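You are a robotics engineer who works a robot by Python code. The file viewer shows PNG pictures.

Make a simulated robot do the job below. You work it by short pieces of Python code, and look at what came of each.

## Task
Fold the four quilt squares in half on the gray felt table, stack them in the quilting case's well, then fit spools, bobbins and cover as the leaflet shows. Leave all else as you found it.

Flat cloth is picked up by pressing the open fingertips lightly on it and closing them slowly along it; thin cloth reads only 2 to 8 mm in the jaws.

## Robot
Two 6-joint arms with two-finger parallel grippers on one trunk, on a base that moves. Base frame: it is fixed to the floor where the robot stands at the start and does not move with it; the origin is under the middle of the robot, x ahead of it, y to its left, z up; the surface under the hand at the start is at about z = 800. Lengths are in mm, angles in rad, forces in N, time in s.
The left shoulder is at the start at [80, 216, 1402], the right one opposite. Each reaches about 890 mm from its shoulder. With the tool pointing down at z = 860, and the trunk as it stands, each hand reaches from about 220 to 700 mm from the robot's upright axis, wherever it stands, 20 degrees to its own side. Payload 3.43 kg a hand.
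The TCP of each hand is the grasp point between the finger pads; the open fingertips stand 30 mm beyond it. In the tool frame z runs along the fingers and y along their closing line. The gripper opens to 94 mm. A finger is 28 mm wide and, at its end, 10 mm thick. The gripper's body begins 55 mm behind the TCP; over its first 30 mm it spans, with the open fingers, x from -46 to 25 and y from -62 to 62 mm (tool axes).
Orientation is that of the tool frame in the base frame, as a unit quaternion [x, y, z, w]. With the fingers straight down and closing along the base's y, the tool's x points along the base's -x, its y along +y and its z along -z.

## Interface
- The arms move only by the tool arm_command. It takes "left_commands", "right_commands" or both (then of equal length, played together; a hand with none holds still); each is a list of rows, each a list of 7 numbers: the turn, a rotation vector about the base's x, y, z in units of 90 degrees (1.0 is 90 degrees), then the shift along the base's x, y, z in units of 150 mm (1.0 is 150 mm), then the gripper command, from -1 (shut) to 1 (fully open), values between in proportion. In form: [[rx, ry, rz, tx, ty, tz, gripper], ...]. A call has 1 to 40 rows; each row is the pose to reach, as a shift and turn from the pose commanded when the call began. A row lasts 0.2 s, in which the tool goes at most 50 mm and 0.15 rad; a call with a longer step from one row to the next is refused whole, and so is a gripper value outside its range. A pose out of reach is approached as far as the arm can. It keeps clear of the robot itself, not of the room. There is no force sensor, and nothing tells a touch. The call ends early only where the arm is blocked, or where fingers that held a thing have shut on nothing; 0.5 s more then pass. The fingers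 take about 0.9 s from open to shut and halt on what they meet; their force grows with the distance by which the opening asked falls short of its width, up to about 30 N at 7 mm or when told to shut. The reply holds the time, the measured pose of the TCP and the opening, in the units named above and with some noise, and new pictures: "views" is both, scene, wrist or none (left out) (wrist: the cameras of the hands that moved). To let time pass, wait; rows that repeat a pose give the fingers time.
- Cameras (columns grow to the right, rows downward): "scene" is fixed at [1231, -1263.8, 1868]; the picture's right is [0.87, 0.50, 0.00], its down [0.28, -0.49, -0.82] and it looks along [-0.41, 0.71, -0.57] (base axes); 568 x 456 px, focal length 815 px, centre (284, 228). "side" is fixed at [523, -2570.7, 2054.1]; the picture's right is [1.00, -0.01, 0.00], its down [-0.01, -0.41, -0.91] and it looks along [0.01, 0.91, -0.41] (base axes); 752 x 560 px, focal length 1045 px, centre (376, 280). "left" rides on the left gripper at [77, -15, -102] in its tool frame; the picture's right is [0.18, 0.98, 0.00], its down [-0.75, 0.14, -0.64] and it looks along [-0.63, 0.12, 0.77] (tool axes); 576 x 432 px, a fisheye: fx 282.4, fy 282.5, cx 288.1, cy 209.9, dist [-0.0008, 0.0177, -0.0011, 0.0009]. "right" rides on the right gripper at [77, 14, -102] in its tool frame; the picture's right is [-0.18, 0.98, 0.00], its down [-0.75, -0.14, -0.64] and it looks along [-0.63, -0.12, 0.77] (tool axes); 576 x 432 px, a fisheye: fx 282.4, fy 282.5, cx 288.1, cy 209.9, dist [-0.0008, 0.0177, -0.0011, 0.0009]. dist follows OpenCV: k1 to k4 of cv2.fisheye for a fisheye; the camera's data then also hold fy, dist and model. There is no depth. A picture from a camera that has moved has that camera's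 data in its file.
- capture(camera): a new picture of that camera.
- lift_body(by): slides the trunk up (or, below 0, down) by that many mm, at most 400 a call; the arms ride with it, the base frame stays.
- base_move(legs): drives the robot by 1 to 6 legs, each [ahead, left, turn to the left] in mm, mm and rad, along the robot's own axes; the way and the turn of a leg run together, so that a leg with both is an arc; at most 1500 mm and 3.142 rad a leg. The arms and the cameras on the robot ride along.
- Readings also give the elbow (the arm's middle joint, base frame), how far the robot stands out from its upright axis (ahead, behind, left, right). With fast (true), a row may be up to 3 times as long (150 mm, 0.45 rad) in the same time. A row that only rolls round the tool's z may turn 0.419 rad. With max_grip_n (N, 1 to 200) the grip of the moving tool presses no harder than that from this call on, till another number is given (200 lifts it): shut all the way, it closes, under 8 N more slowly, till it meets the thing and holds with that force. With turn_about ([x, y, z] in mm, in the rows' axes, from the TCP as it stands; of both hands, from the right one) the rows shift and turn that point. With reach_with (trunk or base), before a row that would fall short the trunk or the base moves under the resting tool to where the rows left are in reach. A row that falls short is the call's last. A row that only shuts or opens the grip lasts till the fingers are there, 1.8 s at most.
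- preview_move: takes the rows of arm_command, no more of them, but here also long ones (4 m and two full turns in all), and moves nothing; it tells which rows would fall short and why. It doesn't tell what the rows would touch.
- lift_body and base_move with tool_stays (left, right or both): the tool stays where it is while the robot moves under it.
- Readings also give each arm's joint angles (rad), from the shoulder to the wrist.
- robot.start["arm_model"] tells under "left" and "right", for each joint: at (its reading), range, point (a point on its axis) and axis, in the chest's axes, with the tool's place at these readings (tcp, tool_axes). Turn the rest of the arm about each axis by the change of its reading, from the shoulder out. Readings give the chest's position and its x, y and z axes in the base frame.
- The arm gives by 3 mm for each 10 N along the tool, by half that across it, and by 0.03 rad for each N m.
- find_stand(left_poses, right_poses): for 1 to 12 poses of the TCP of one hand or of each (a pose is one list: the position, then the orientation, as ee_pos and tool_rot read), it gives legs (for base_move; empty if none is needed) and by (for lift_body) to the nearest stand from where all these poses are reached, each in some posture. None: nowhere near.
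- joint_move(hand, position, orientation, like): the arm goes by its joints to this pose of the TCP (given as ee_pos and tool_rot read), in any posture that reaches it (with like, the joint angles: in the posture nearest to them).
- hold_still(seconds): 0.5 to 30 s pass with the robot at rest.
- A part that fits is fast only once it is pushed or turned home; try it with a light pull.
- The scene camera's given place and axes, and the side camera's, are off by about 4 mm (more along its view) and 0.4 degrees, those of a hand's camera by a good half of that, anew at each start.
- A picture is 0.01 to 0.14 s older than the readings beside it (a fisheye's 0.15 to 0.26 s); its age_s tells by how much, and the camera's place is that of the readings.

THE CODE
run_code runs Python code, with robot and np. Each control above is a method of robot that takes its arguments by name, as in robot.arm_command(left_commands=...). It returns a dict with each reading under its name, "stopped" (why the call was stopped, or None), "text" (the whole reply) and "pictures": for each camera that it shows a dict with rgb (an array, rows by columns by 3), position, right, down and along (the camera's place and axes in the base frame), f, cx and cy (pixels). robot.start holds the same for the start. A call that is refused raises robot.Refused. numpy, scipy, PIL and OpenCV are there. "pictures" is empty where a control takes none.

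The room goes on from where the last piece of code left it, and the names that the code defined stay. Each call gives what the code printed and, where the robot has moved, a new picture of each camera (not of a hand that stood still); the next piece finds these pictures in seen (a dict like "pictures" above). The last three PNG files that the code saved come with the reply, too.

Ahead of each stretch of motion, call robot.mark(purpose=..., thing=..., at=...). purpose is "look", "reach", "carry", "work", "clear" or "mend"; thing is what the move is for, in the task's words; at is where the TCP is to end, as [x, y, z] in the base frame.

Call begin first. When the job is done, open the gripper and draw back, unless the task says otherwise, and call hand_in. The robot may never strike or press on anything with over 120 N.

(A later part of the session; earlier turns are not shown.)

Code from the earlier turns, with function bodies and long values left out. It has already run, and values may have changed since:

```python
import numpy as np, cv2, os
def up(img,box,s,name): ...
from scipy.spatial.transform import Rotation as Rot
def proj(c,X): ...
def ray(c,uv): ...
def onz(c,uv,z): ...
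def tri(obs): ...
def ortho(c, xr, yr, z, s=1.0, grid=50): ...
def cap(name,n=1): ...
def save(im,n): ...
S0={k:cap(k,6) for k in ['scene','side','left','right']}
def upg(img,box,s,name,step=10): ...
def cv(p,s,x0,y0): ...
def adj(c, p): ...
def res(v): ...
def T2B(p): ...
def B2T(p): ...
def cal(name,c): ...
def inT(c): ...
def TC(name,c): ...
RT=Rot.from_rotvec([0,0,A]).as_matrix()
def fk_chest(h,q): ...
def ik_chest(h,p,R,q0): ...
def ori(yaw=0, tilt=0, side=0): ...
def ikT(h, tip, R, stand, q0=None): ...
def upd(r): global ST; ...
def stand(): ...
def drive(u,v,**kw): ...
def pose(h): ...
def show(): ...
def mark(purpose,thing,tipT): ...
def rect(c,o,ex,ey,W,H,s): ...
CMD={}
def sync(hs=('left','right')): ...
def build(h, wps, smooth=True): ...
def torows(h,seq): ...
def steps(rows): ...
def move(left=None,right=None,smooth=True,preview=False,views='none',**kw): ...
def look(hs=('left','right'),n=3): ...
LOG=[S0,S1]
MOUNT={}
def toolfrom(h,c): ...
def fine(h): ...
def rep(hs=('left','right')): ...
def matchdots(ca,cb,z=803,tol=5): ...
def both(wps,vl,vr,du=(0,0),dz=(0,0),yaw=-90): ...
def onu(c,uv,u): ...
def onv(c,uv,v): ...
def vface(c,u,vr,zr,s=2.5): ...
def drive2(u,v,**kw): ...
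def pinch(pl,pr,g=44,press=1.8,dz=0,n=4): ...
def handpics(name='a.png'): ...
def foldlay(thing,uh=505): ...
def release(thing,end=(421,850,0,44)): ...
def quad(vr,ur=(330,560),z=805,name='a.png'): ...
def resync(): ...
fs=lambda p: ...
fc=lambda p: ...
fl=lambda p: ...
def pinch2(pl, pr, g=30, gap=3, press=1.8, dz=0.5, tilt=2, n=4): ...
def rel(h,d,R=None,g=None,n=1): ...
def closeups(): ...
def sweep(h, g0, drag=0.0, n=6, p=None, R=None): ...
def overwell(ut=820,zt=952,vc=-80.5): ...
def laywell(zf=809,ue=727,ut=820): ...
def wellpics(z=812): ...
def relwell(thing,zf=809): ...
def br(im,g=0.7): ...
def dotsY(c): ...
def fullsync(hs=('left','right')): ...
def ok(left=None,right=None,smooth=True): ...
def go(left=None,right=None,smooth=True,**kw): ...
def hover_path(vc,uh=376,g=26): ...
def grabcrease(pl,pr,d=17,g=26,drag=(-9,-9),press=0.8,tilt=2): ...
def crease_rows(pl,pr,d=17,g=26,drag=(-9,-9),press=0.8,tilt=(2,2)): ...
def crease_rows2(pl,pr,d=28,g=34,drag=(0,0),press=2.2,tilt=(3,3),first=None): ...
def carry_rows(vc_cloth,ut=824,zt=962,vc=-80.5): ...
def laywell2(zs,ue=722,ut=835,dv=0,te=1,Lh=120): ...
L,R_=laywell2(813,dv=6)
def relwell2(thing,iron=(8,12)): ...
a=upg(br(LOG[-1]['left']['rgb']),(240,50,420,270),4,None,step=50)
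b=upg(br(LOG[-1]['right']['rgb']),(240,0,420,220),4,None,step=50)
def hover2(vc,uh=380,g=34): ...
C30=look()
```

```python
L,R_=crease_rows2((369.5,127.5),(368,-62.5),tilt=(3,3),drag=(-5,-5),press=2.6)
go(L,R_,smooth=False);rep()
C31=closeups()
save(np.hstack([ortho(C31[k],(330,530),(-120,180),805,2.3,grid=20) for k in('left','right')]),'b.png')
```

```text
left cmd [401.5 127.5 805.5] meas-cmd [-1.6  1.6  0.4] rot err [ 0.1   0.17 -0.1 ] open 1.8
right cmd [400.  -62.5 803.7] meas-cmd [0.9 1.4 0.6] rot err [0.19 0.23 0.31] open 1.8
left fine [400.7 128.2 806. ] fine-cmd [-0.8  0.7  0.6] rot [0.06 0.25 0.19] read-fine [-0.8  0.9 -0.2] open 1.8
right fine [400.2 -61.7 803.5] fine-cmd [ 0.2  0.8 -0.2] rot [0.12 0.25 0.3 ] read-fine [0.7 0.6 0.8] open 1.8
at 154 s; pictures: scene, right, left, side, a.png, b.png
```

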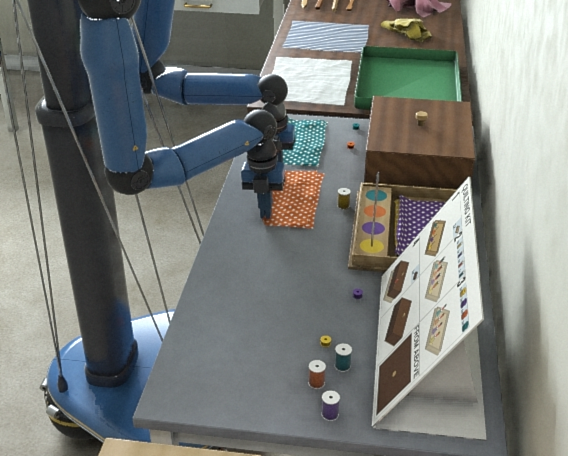

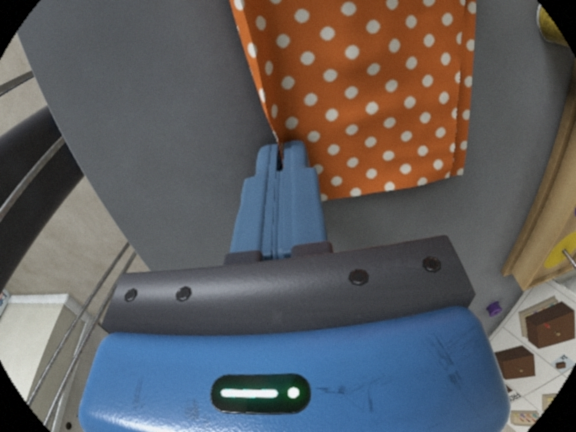

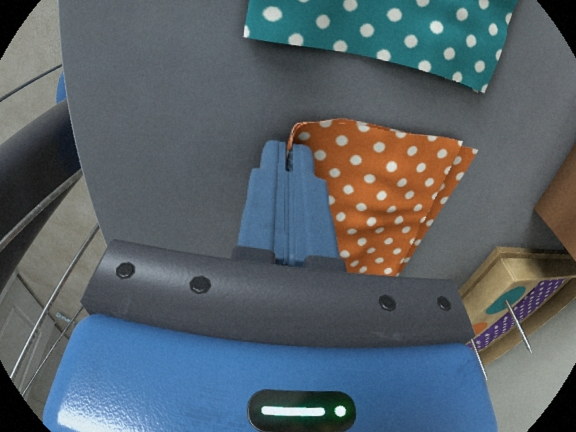

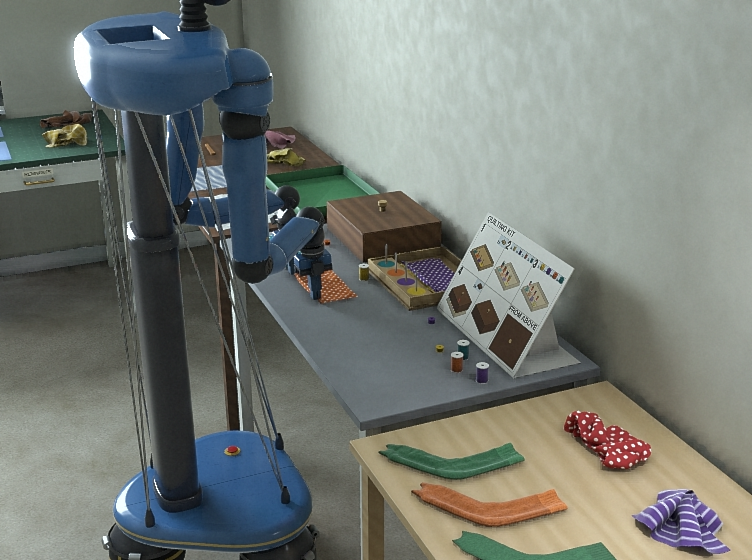

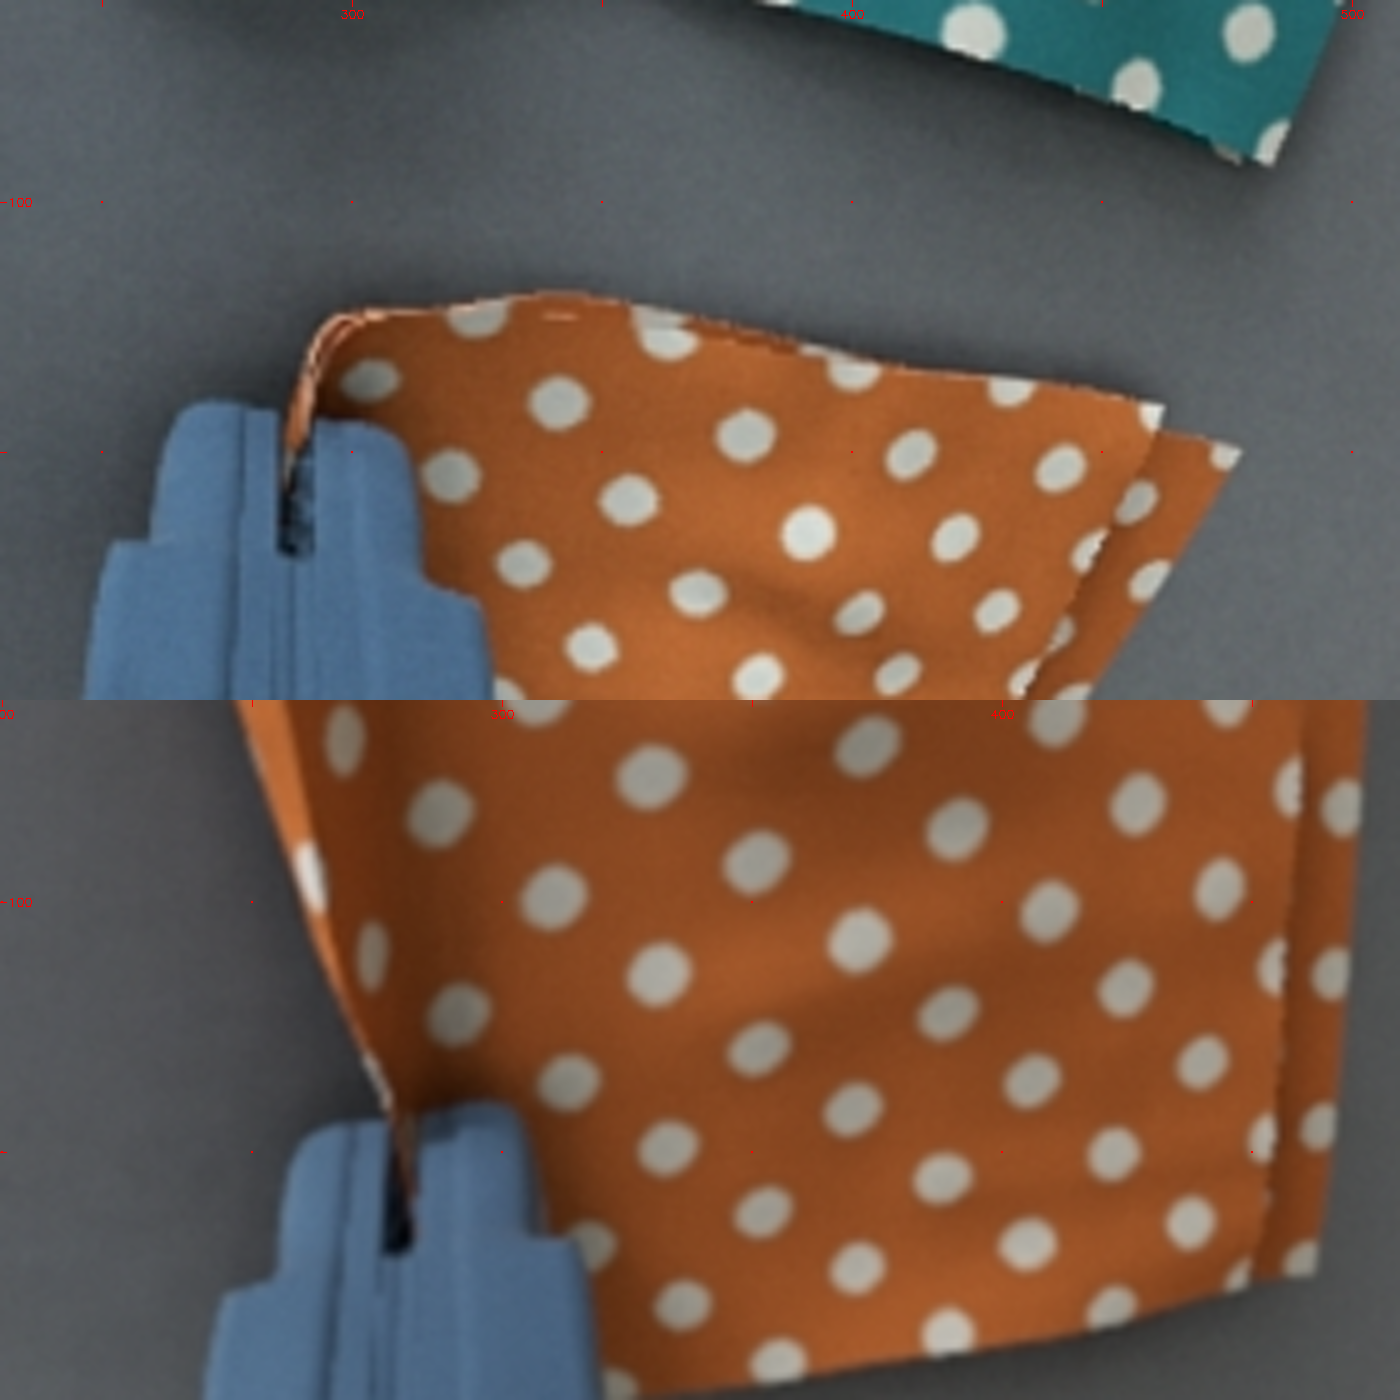

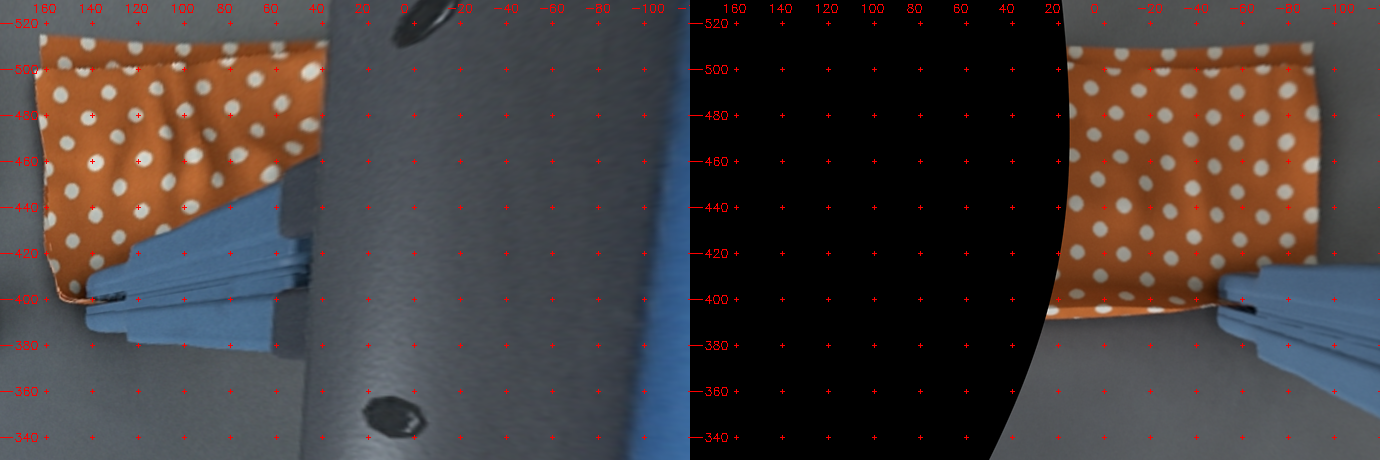

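```python
def carry_lay(thing,vc_cloth,zs,ue,vc=-77,te=3):
    L,R=carry_rows(vc_cloth,ut=835,zt=zs+150,vc=vc)
    vl,vr=L[-1][0][1],R[-1][0][1];ut=837;Lh=118
    wps=[(ut,zs+Lh+14,17,0,2),(ut-2,zs+Lh,16,0,2),(ut-16,zs+Lh-13,14,0,2),(ue+60,zs+89,12,0,2),(ue+28,zs+60,te+5,0,2),(ue+7,zs+30,te+2,0,2),(ue,zs+6,te,0,3)]
    L2,R2=both(wps,vl,vr,dz=(0,-0.5))
    mark('carry',thing,(ue,vl,zs+6));go(L+L2,R+R2);rep()
carry_lay('folded orange quilt square',32.5,818,726)
C32=wellpics(821)
```

```text
left cmd [726.  18. 824.] meas-cmd [-1.4  1.2  0.5] rot err [0.08 0.01 0.02] open 1.8
right cmd [ 726.  -172.   823.5] meas-cmd [0.3 0.8 0.7] rot err [0.11 0.17 0.18] open 1.8
left fine [725.5  18.3 824.9] fine-cmd [-0.5  0.3  0.9] rot [0.12 0.02 0.2 ] read-fine [-0.9  0.9 -0.3] open 1.8
right fine [ 725.8 -171.9  822.9] fine-cmd [-0.2  0.1 -0.6] rot [0.06 0.08 0.14] read-fine [0.5 0.6 1.4] open 1.8
at 162 s; pictures: scene, right, left, side, a.png
```

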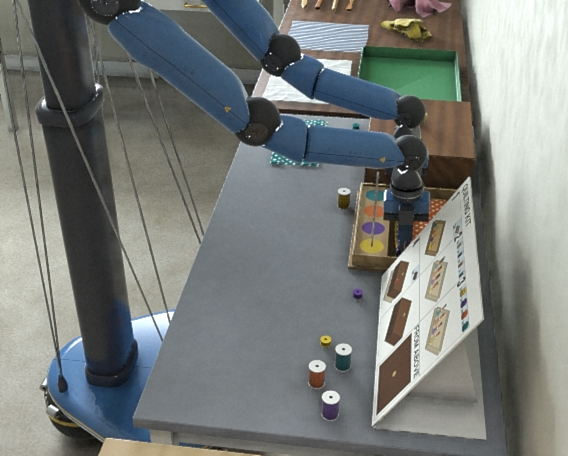

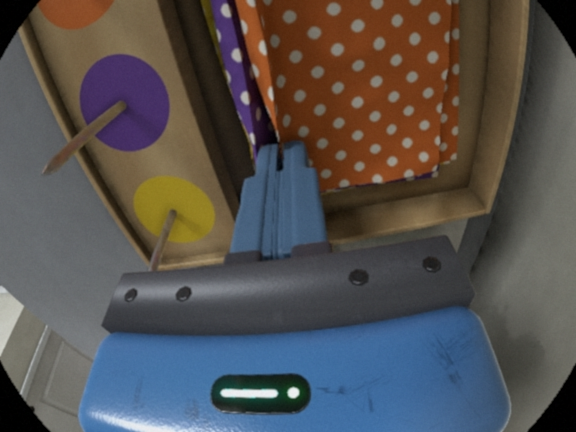

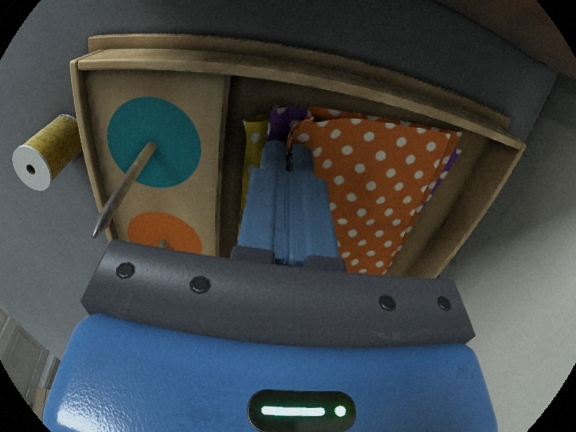

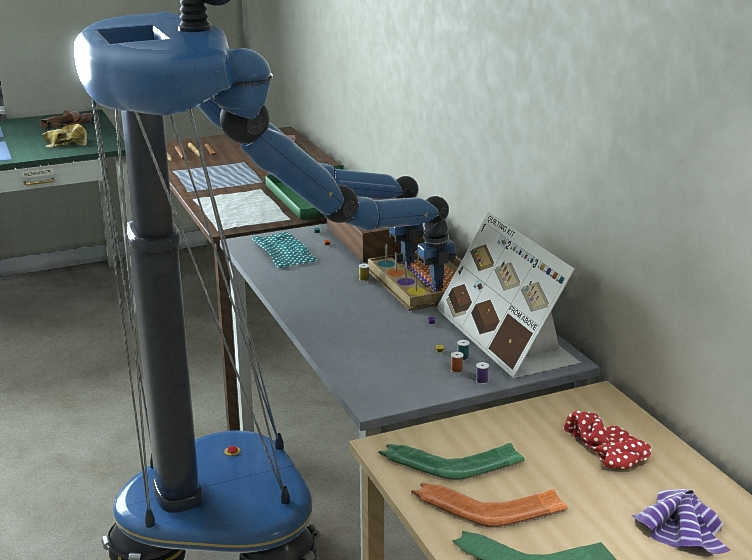

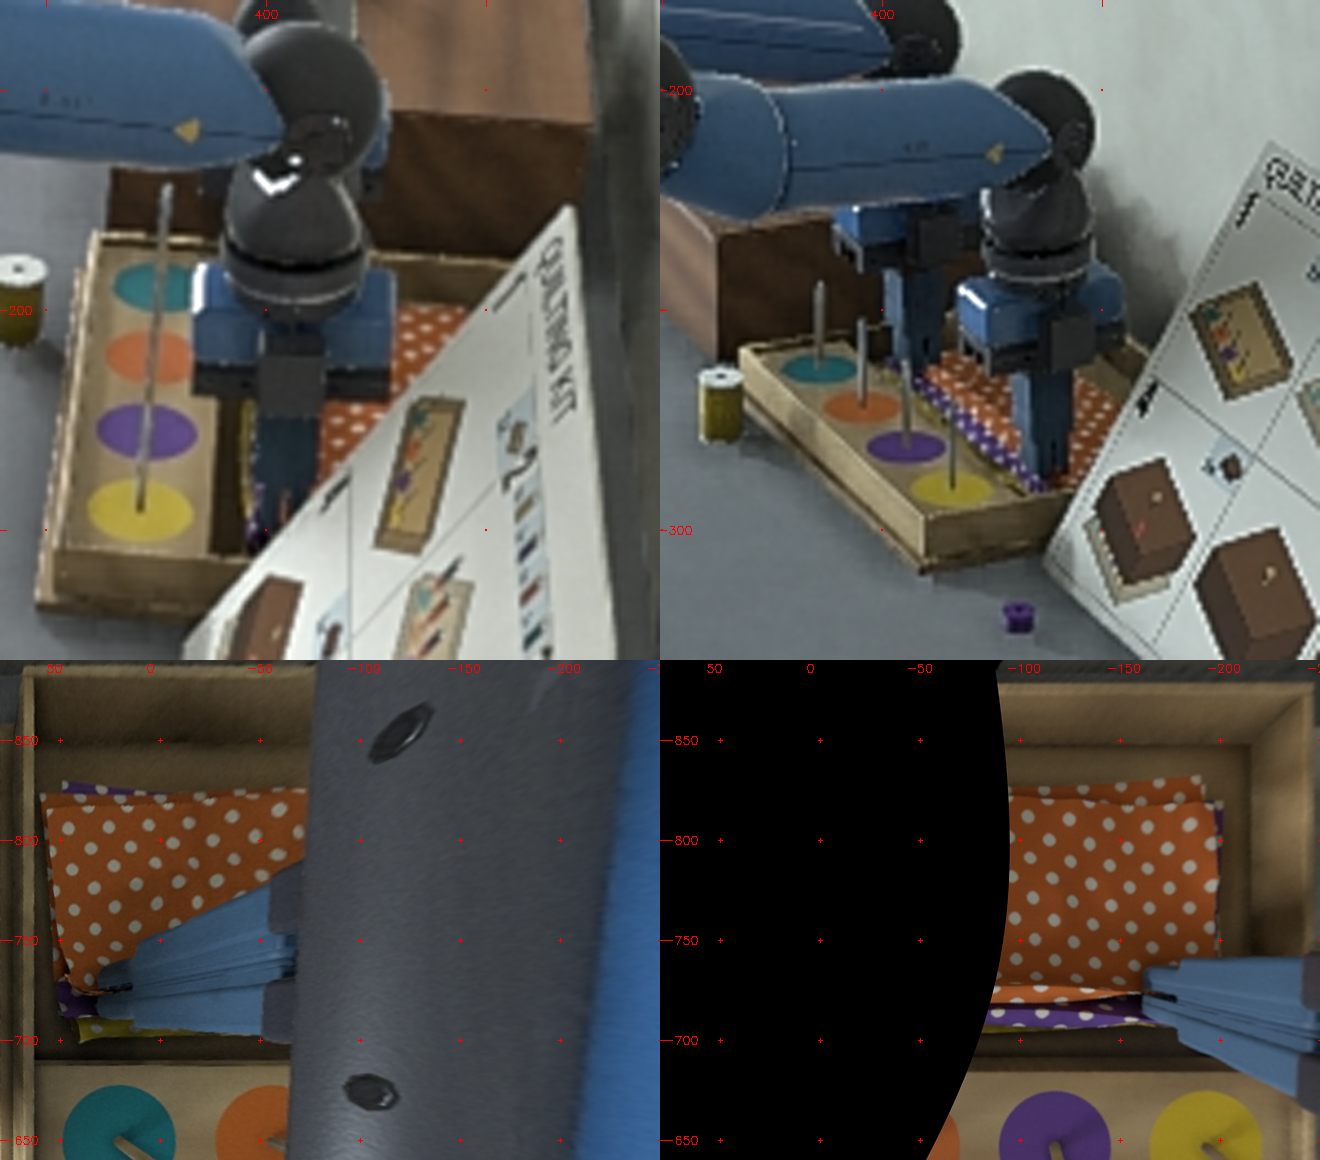

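```python
relwell2('folded orange quilt square',iron=(16,16))
C33=wellpics(821)
a=upg(br(LOG[-1]['left']['rgb']),(240,50,420,270),4,None,step=50);b=upg(br(LOG[-1]['right']['rgb']),(240,0,420,220),4,None,step=50)
save(np.hstack([a,b]),'b.png')
```

```text
left cmd [700.  18. 925.] meas-cmd [-1.5  1.8  0.8] rot err [ 0.26  0.09 -0.03] open 33.8
right cmd [ 700. -172.  925.] meas-cmd [-0.   0.7  1. ] rot err [0.14 0.02 0.31] open 33.8
left fine [699.3  19.  926.1] fine-cmd [-0.7  1.   1.1] rot [0.27 0.16 0.19] read-fine [-0.8  0.7 -0.3] open 33.8
right fine [ 699.2 -172.   925.4] fine-cmd [-0.8 -0.   0.4] rot [0.13 0.04 0.23] read-fine [0.8 0.7 0.6] open 33.8
at 166 s; pictures: scene, right, left, side, a.png, b.png
```

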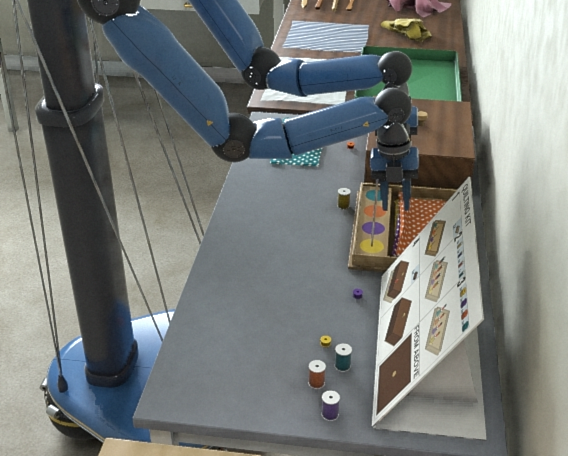

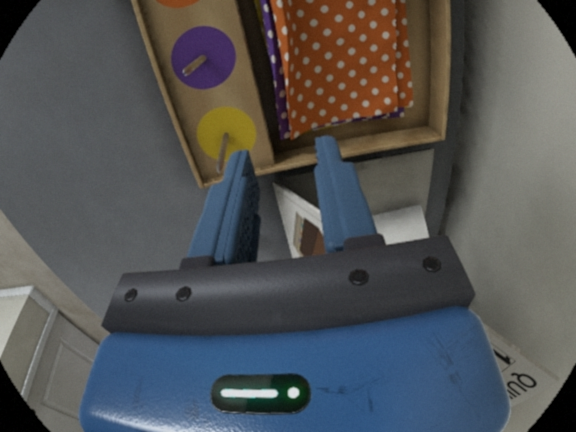

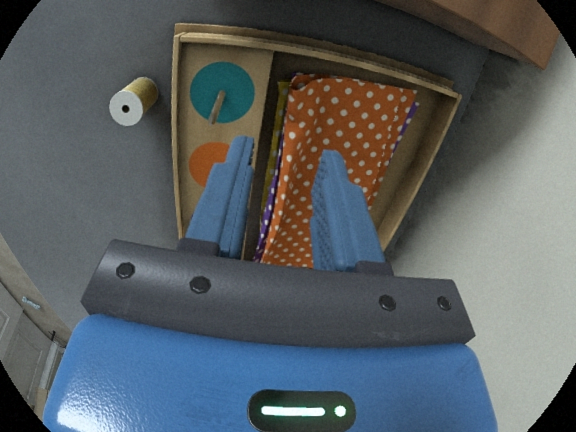

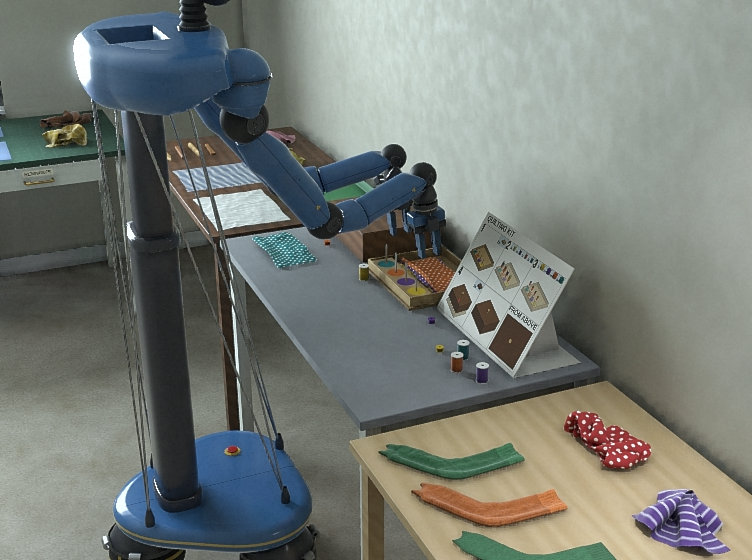

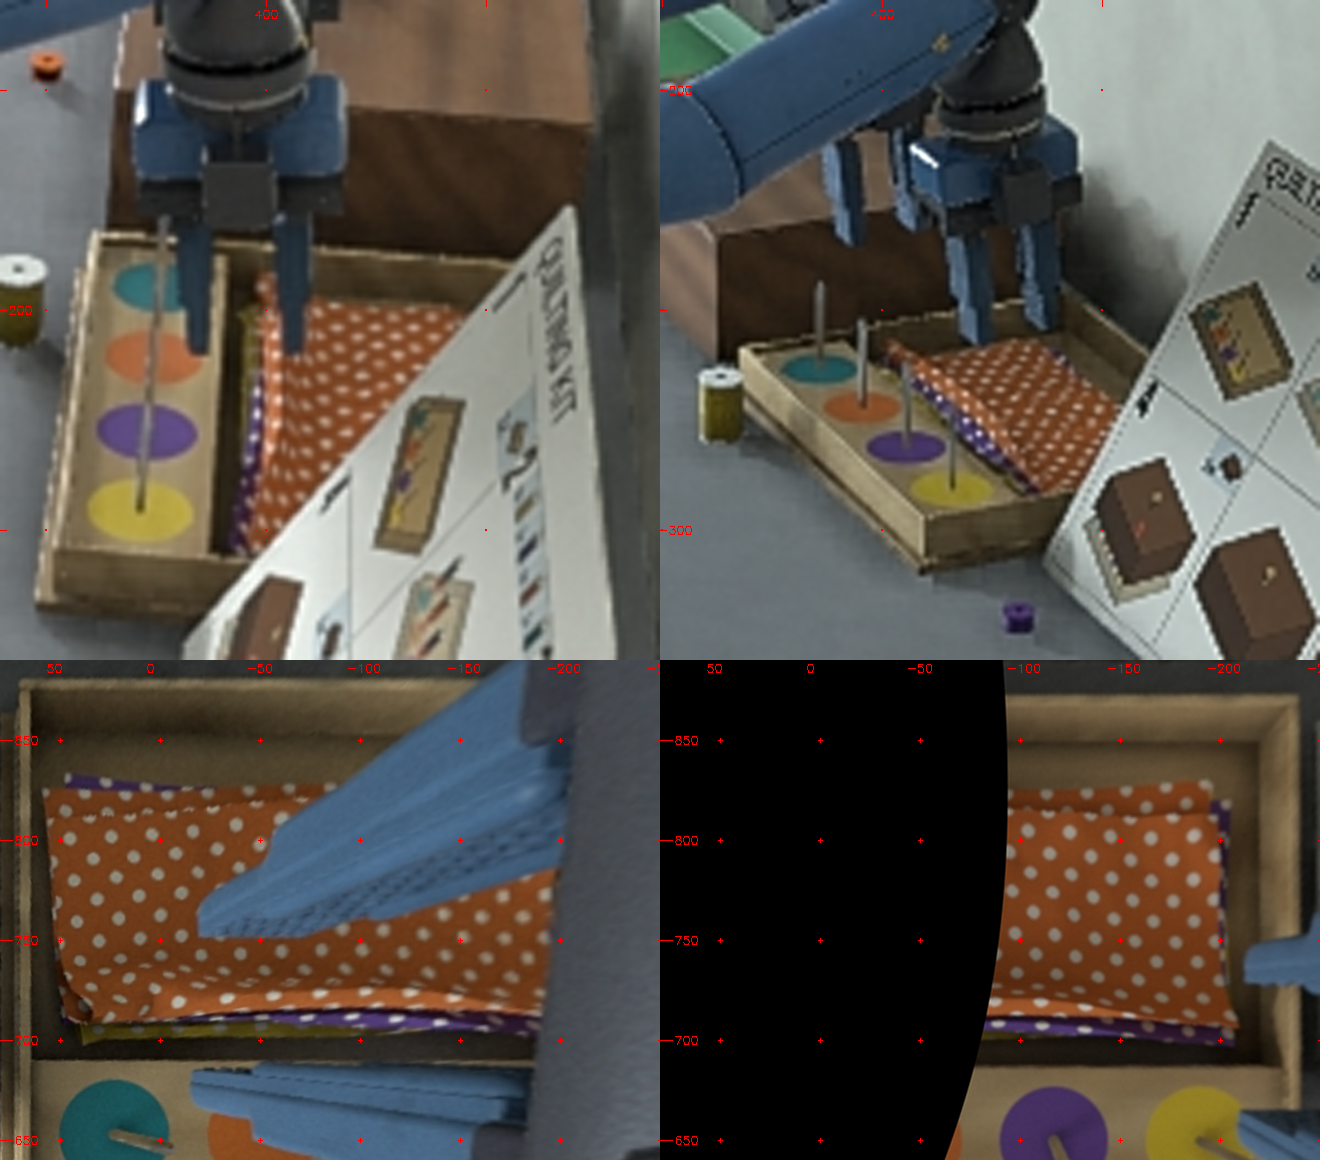

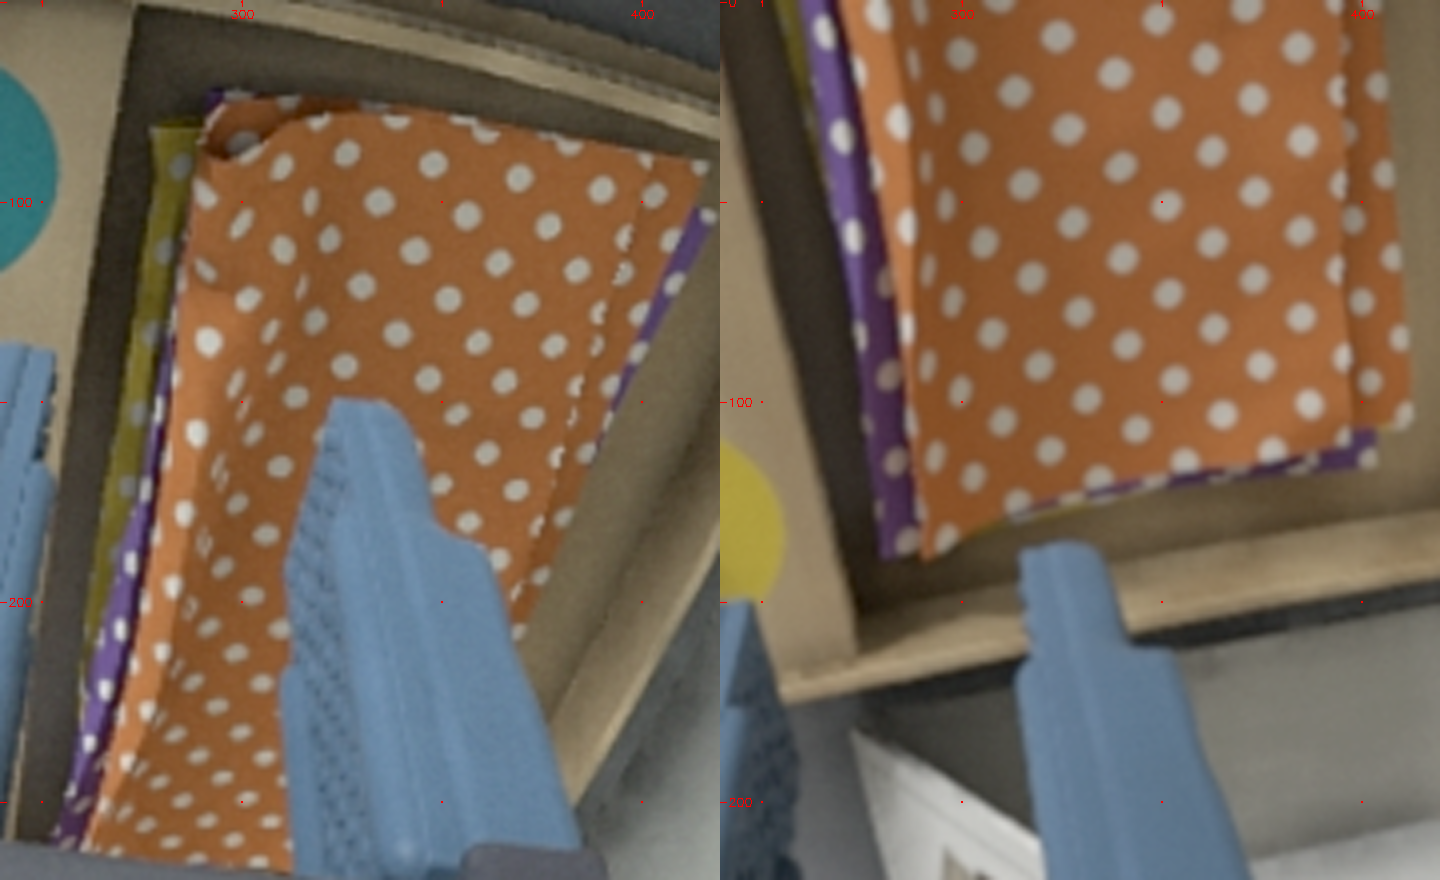

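```python
def presslip(vl,vr,ub=726,zs=818,zend=812,te=2):
    pts=[(728,875,6,6,3),(ub+13,zs+22,6,0,3),(ub+10,zs+12,5,0,2),(ub+3,zs+7,3,0,2),(ub-2,zs+1,te,0,2),(ub-3,zend,te,0,2),(ub-3,zend,te,0,1),(ub-5,zs+22,te,0,2),(706,885,4,16,2),(700,925,6,34,2)]
    return both(pts,vl,vr,dz=(0.8,-0.8))
for vl,vr in[(0,-165),(4,-166),(8,-168)]: print(vl,vr,ok(*presslip(vl,vr)))
```

```text
0 -165 True
4 -166 True
8 -168 True
at 166 s; pictures: scene, side
```

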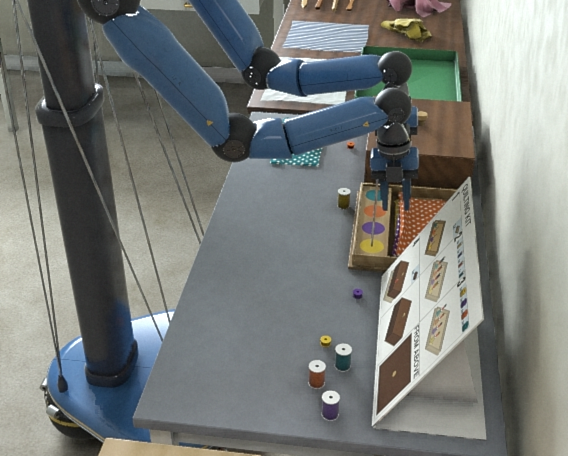

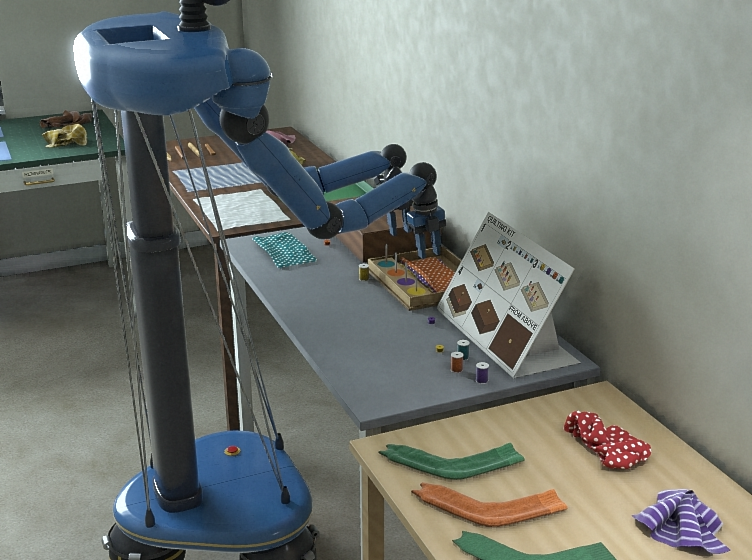

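```python
mark('mend','folded orange quilt square',(722,0,812))
go(*presslip(0,-165,ub=724,te=3));rep()
C34=wellpics(819)
a=upg(br(LOG[-1]['left']['rgb']),(240,30,420,250),4,None,step=50);b=upg(br(LOG[-1]['right']['rgb']),(240,0,420,220),4,None,step=50)
save(np.hstack([a,b]),'b.png')
```

```text
left cmd [700.    0.  925.8] meas-cmd [-1.8  1.4  0.6] rot err [-0.    0.05  0.05] open 34.0
right cmd [ 700.  -165.   924.2] meas-cmd [0.1 1.2 1. ] rot err [0.27 0.25 0.22] open 34.0
left fine [698.9   0.5 926.5] fine-cmd [-1.1  0.5  0.7] rot [-0.02  0.    0.21] read-fine [-0.8  1.  -0.2] open 34.0
right fine [ 699.4 -164.4  924.4] fine-cmd [-0.6  0.6  0.2] rot [0.26 0.18 0.19] read-fine [0.7 0.6 0.8] open 34.0
at 170 s; pictures: scene, right, left, side, a.png, b.png
```

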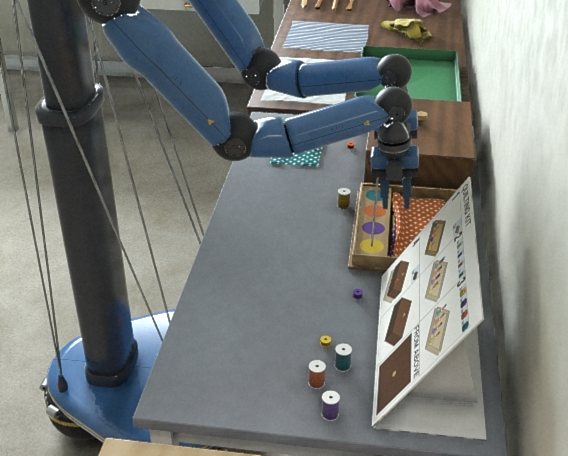

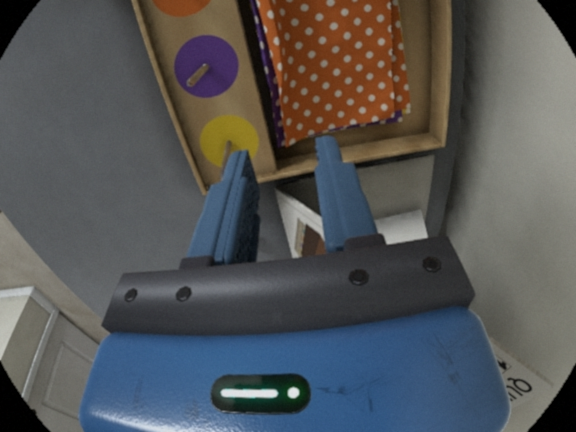

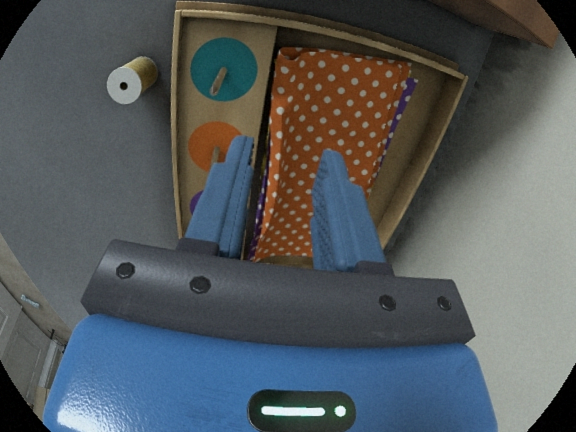

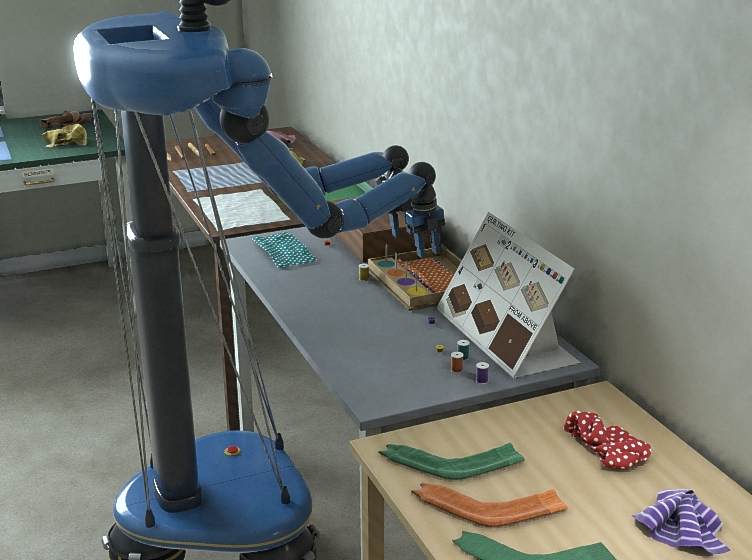

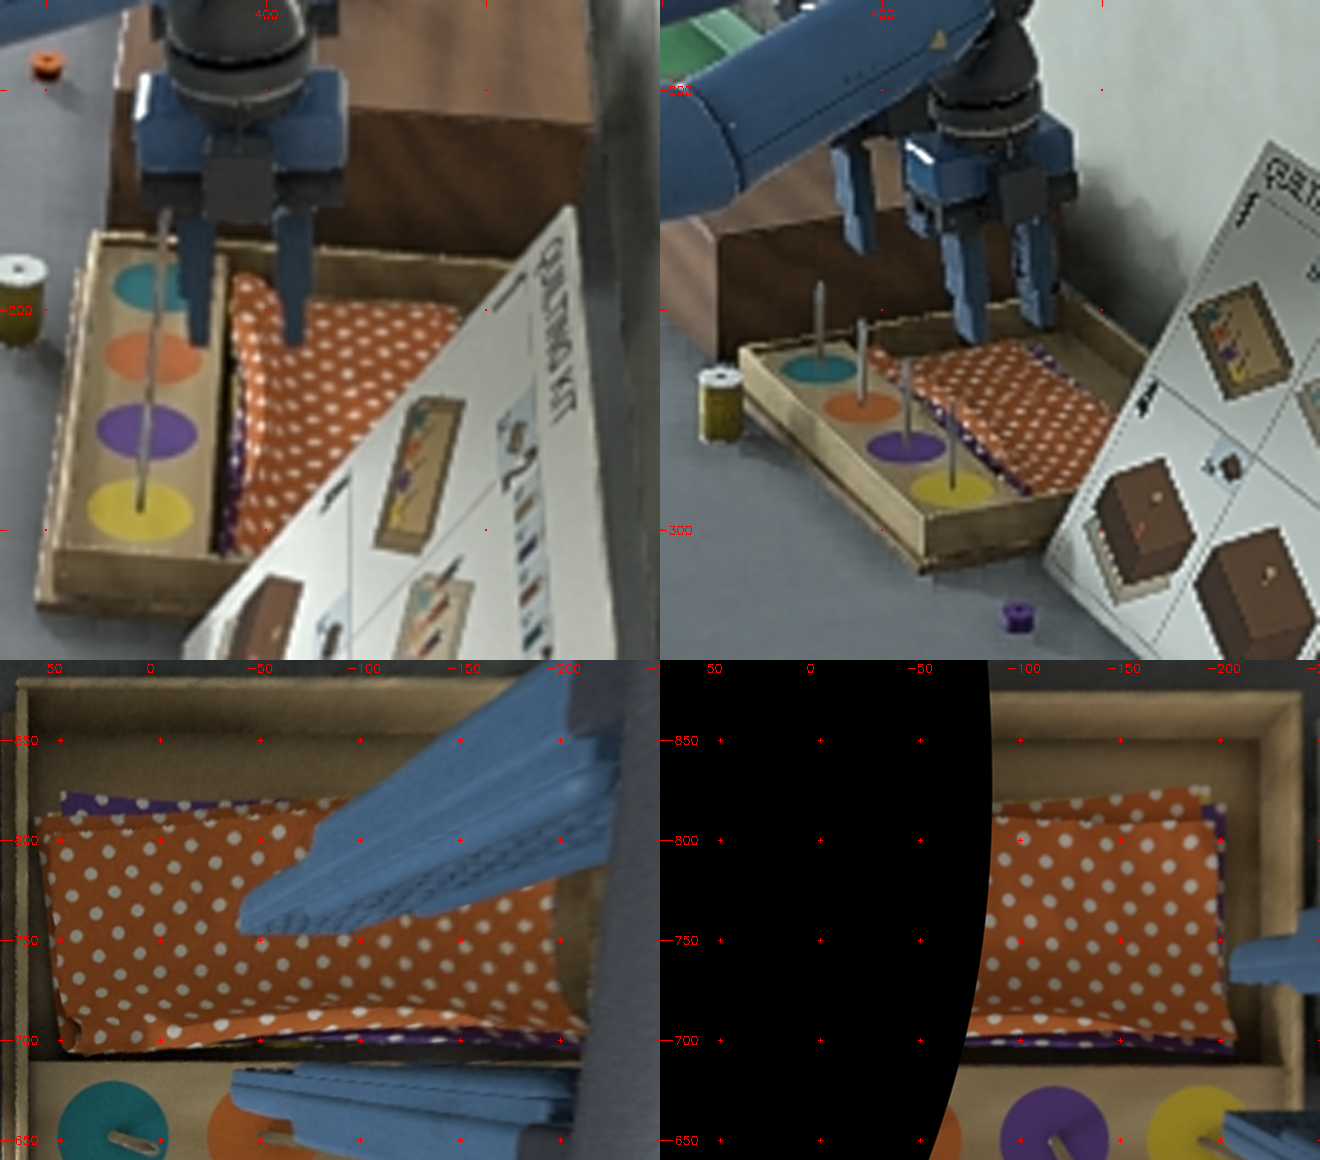

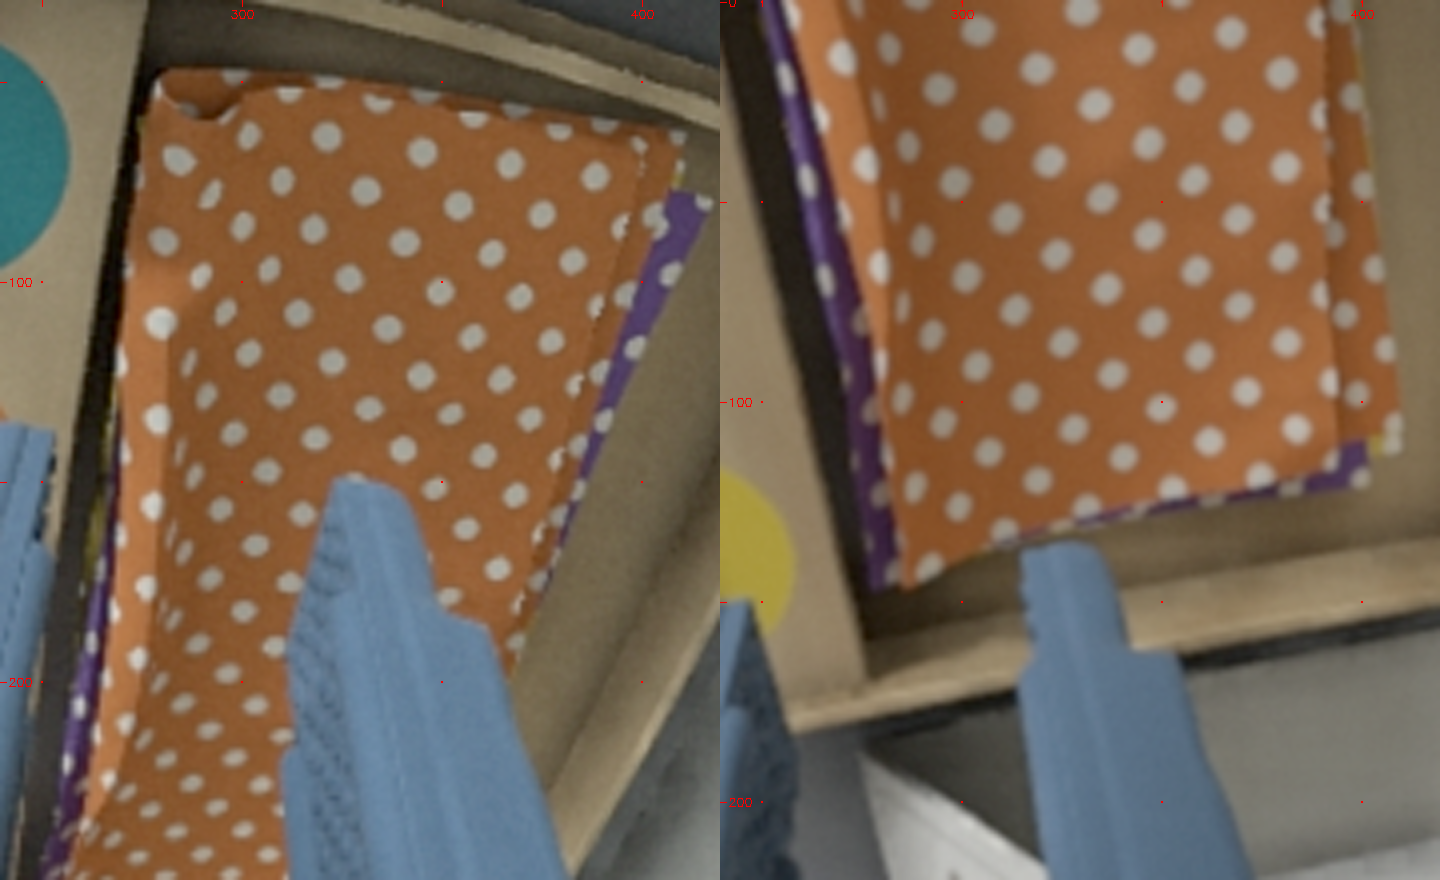

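```python
def toolcam(h,calib=True):
    c=dict(S0[h]);c['position']=MOUNT[h][0].copy();c['right'],c['down'],c['along']=MOUNT[h][1].T
    return cal(h,c) if calib else c
tc=toolcam('left')
for nm,p in[('rail front L',(113,240)),('rail back L',(82,298)),('rail front R',(455,280)),('rail back R',(475,335)),('blue front L',(85,318)),('blue front R',(470,346)),('blue back L',(45,410)),('blue back R',(495,425))]:
    print(nm,onu(tc,np.array(p,float),25).round(1),onu(tc,np.array(p,float),20).round(1))
print(robot.find_stand(left_poses=[list(T2B([390,413,832]))+list(Rot.from_matrix(RT@ori(-90,3)).as_quat())],right_poses=[list(T2B([385,223,832]))+list(Rot.from_matrix(RT@ori(-90,3)).as_quat())])['text'])
```

```text
rail front L [ 25.  -49.5 -57.3] [ 20.  -52.8 -53.3]
rail back L [ 25.  -49.9 -75.2] [ 20.  -53.2 -72.8]
rail front R [ 25.   46.4 -57.5] [ 20.   52.1 -53.4]
rail back R [ 25.   45.5 -76.2] [ 20.   51.2 -74. ]
blue front L [ 25.  -47.  -79.5] [ 20.  -50.1 -77.6]
blue front R [ 25.   42.2 -79.2] [ 20.   47.5 -77.2]
blue back L [  25.   -48.3 -100.2] [  20.   -51.5 -100.2]
blue back R [  25.    42.5 -100.5] [  20.    47.9 -100.6]
legs: [[0.0, 225.0, 0.0]]
by: 0.0
at 170 s; pictures: scene, side
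```

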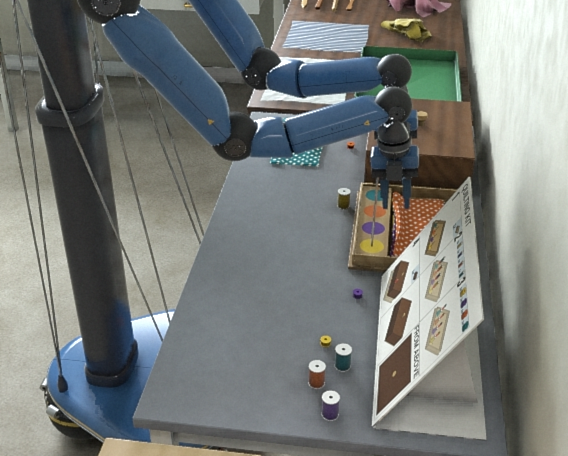

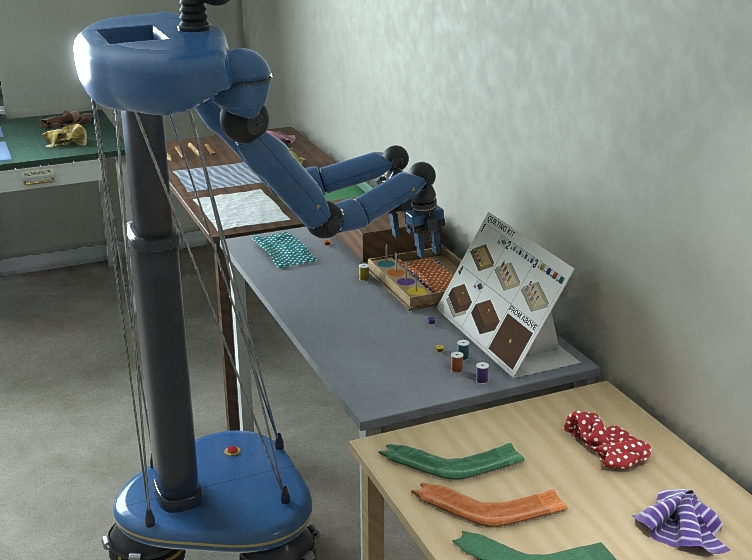

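```python
mark('reach','folded teal quilt square',(398,413,802))
go(*hover2(68,uh=410))
drive2(52,185);resync();rep()
C35=look()
save(np.hstack([ortho(C35[k],(330,530),(170,470),807,2.3,grid=20) for k in('left','right')]),'a.png')
```

```text
left cmd [410.  163.  846.8] meas-cmd [-1.6  1.3  0.1] rot err [0.17 0.08 0.02] open 34.0
right cmd [410.  -27.  845.5] meas-cmd [0.5 0.9 0.9] rot err [0.17 0.08 0.18] open 34.0
stand (array([  51.61,  179.  , 1402.2 ]), np.float64(-0.3994911235679634))
left fine [382.  409.2 847. ] fine-cmd [0.  0.  0.2] rot [0.13 0.11 0.59] read-fine [-0.9  0.8 -0.2] open 34.0
right fine [380.4 219.4 845.9] fine-cmd [0.  0.  0.4] rot [0.09 0.08 0.58] read-fine [0.8 0.7 0.7] open 34.0
at 176 s; pictures: scene, right, left, side, a.png
```

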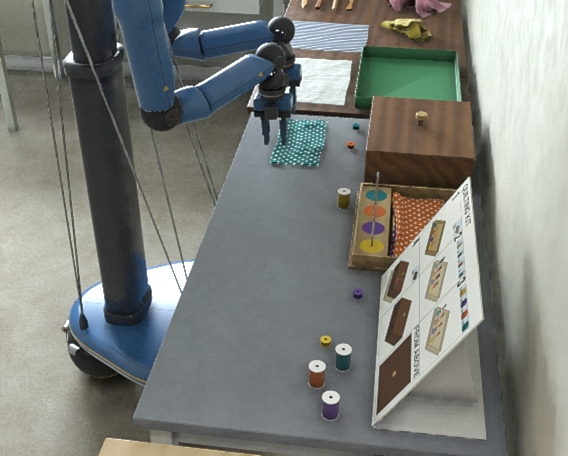

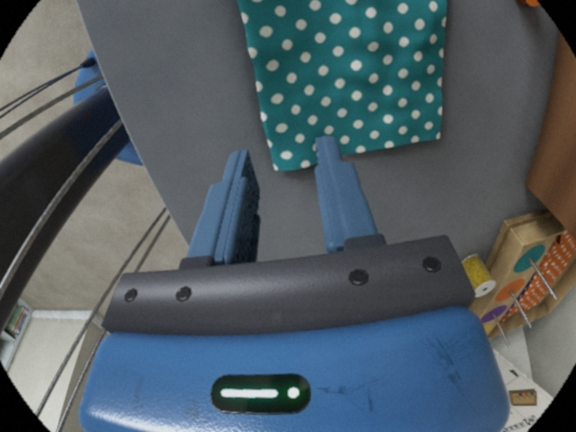

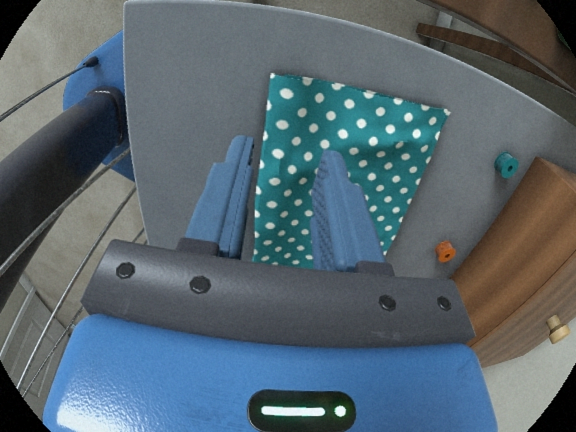

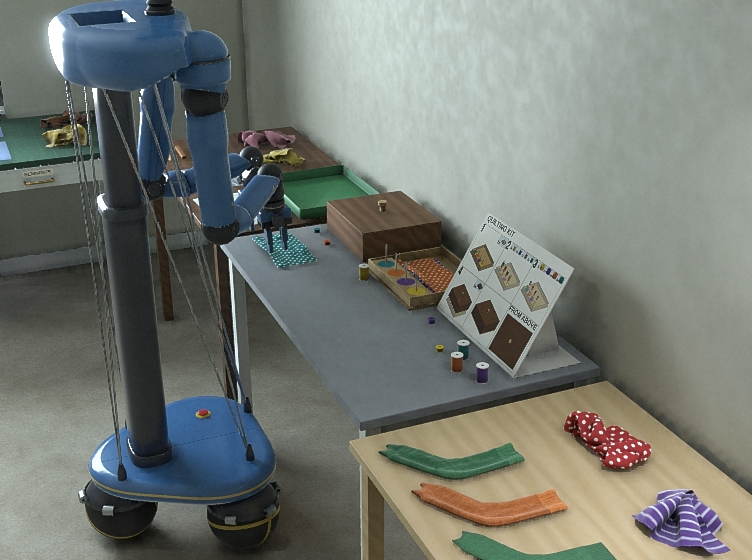

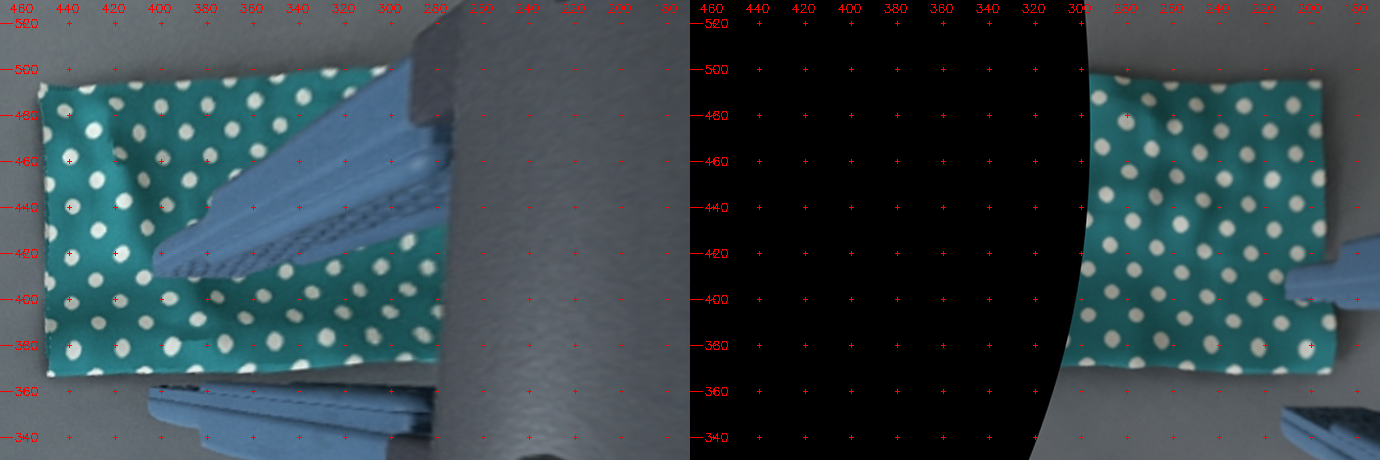

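```python
for h in CMD: CMD[h]=(CMD[h][0],Rot.from_rotvec([0,0,np.radians(0.4)]).as_matrix()@CMD[h][1])
L,R_=crease_rows2((368,413),(367.5,223),d=26,g=32,tilt=(3,3),drag=(-3,-3),press=2.6)
go(L,R_,smooth=False);rep()
C36=closeups()
save(np.hstack([ortho(C36[k],(330,530),(170,470),805,2.3,grid=20) for k in('left','right')]),'b.png')
```

```text
left cmd [396.  413.  805.5] meas-cmd [-0.5 -0.1  0.4] rot err [ 0.21 -0.18 -0.15] open 5.5
right cmd [395.5 223.  803.7] meas-cmd [1.4 0.4 1.5] rot err [0.39 0.36 0.27] open 1.5
left fine [396.3 412.1 806.1] fine-cmd [ 0.3 -0.9  0.6] rot [ 0.14 -0.14  0.06] read-fine [-0.8  0.9 -0.2] open 5.5
right fine [396.2 222.8 804.5] fine-cmd [ 0.7 -0.2  0.8] rot [0.36 0.3  0.19] read-fine [0.7 0.6 0.6] open 1.5
at 181 s; pictures: scene, right, left, side, a.png, b.png
```

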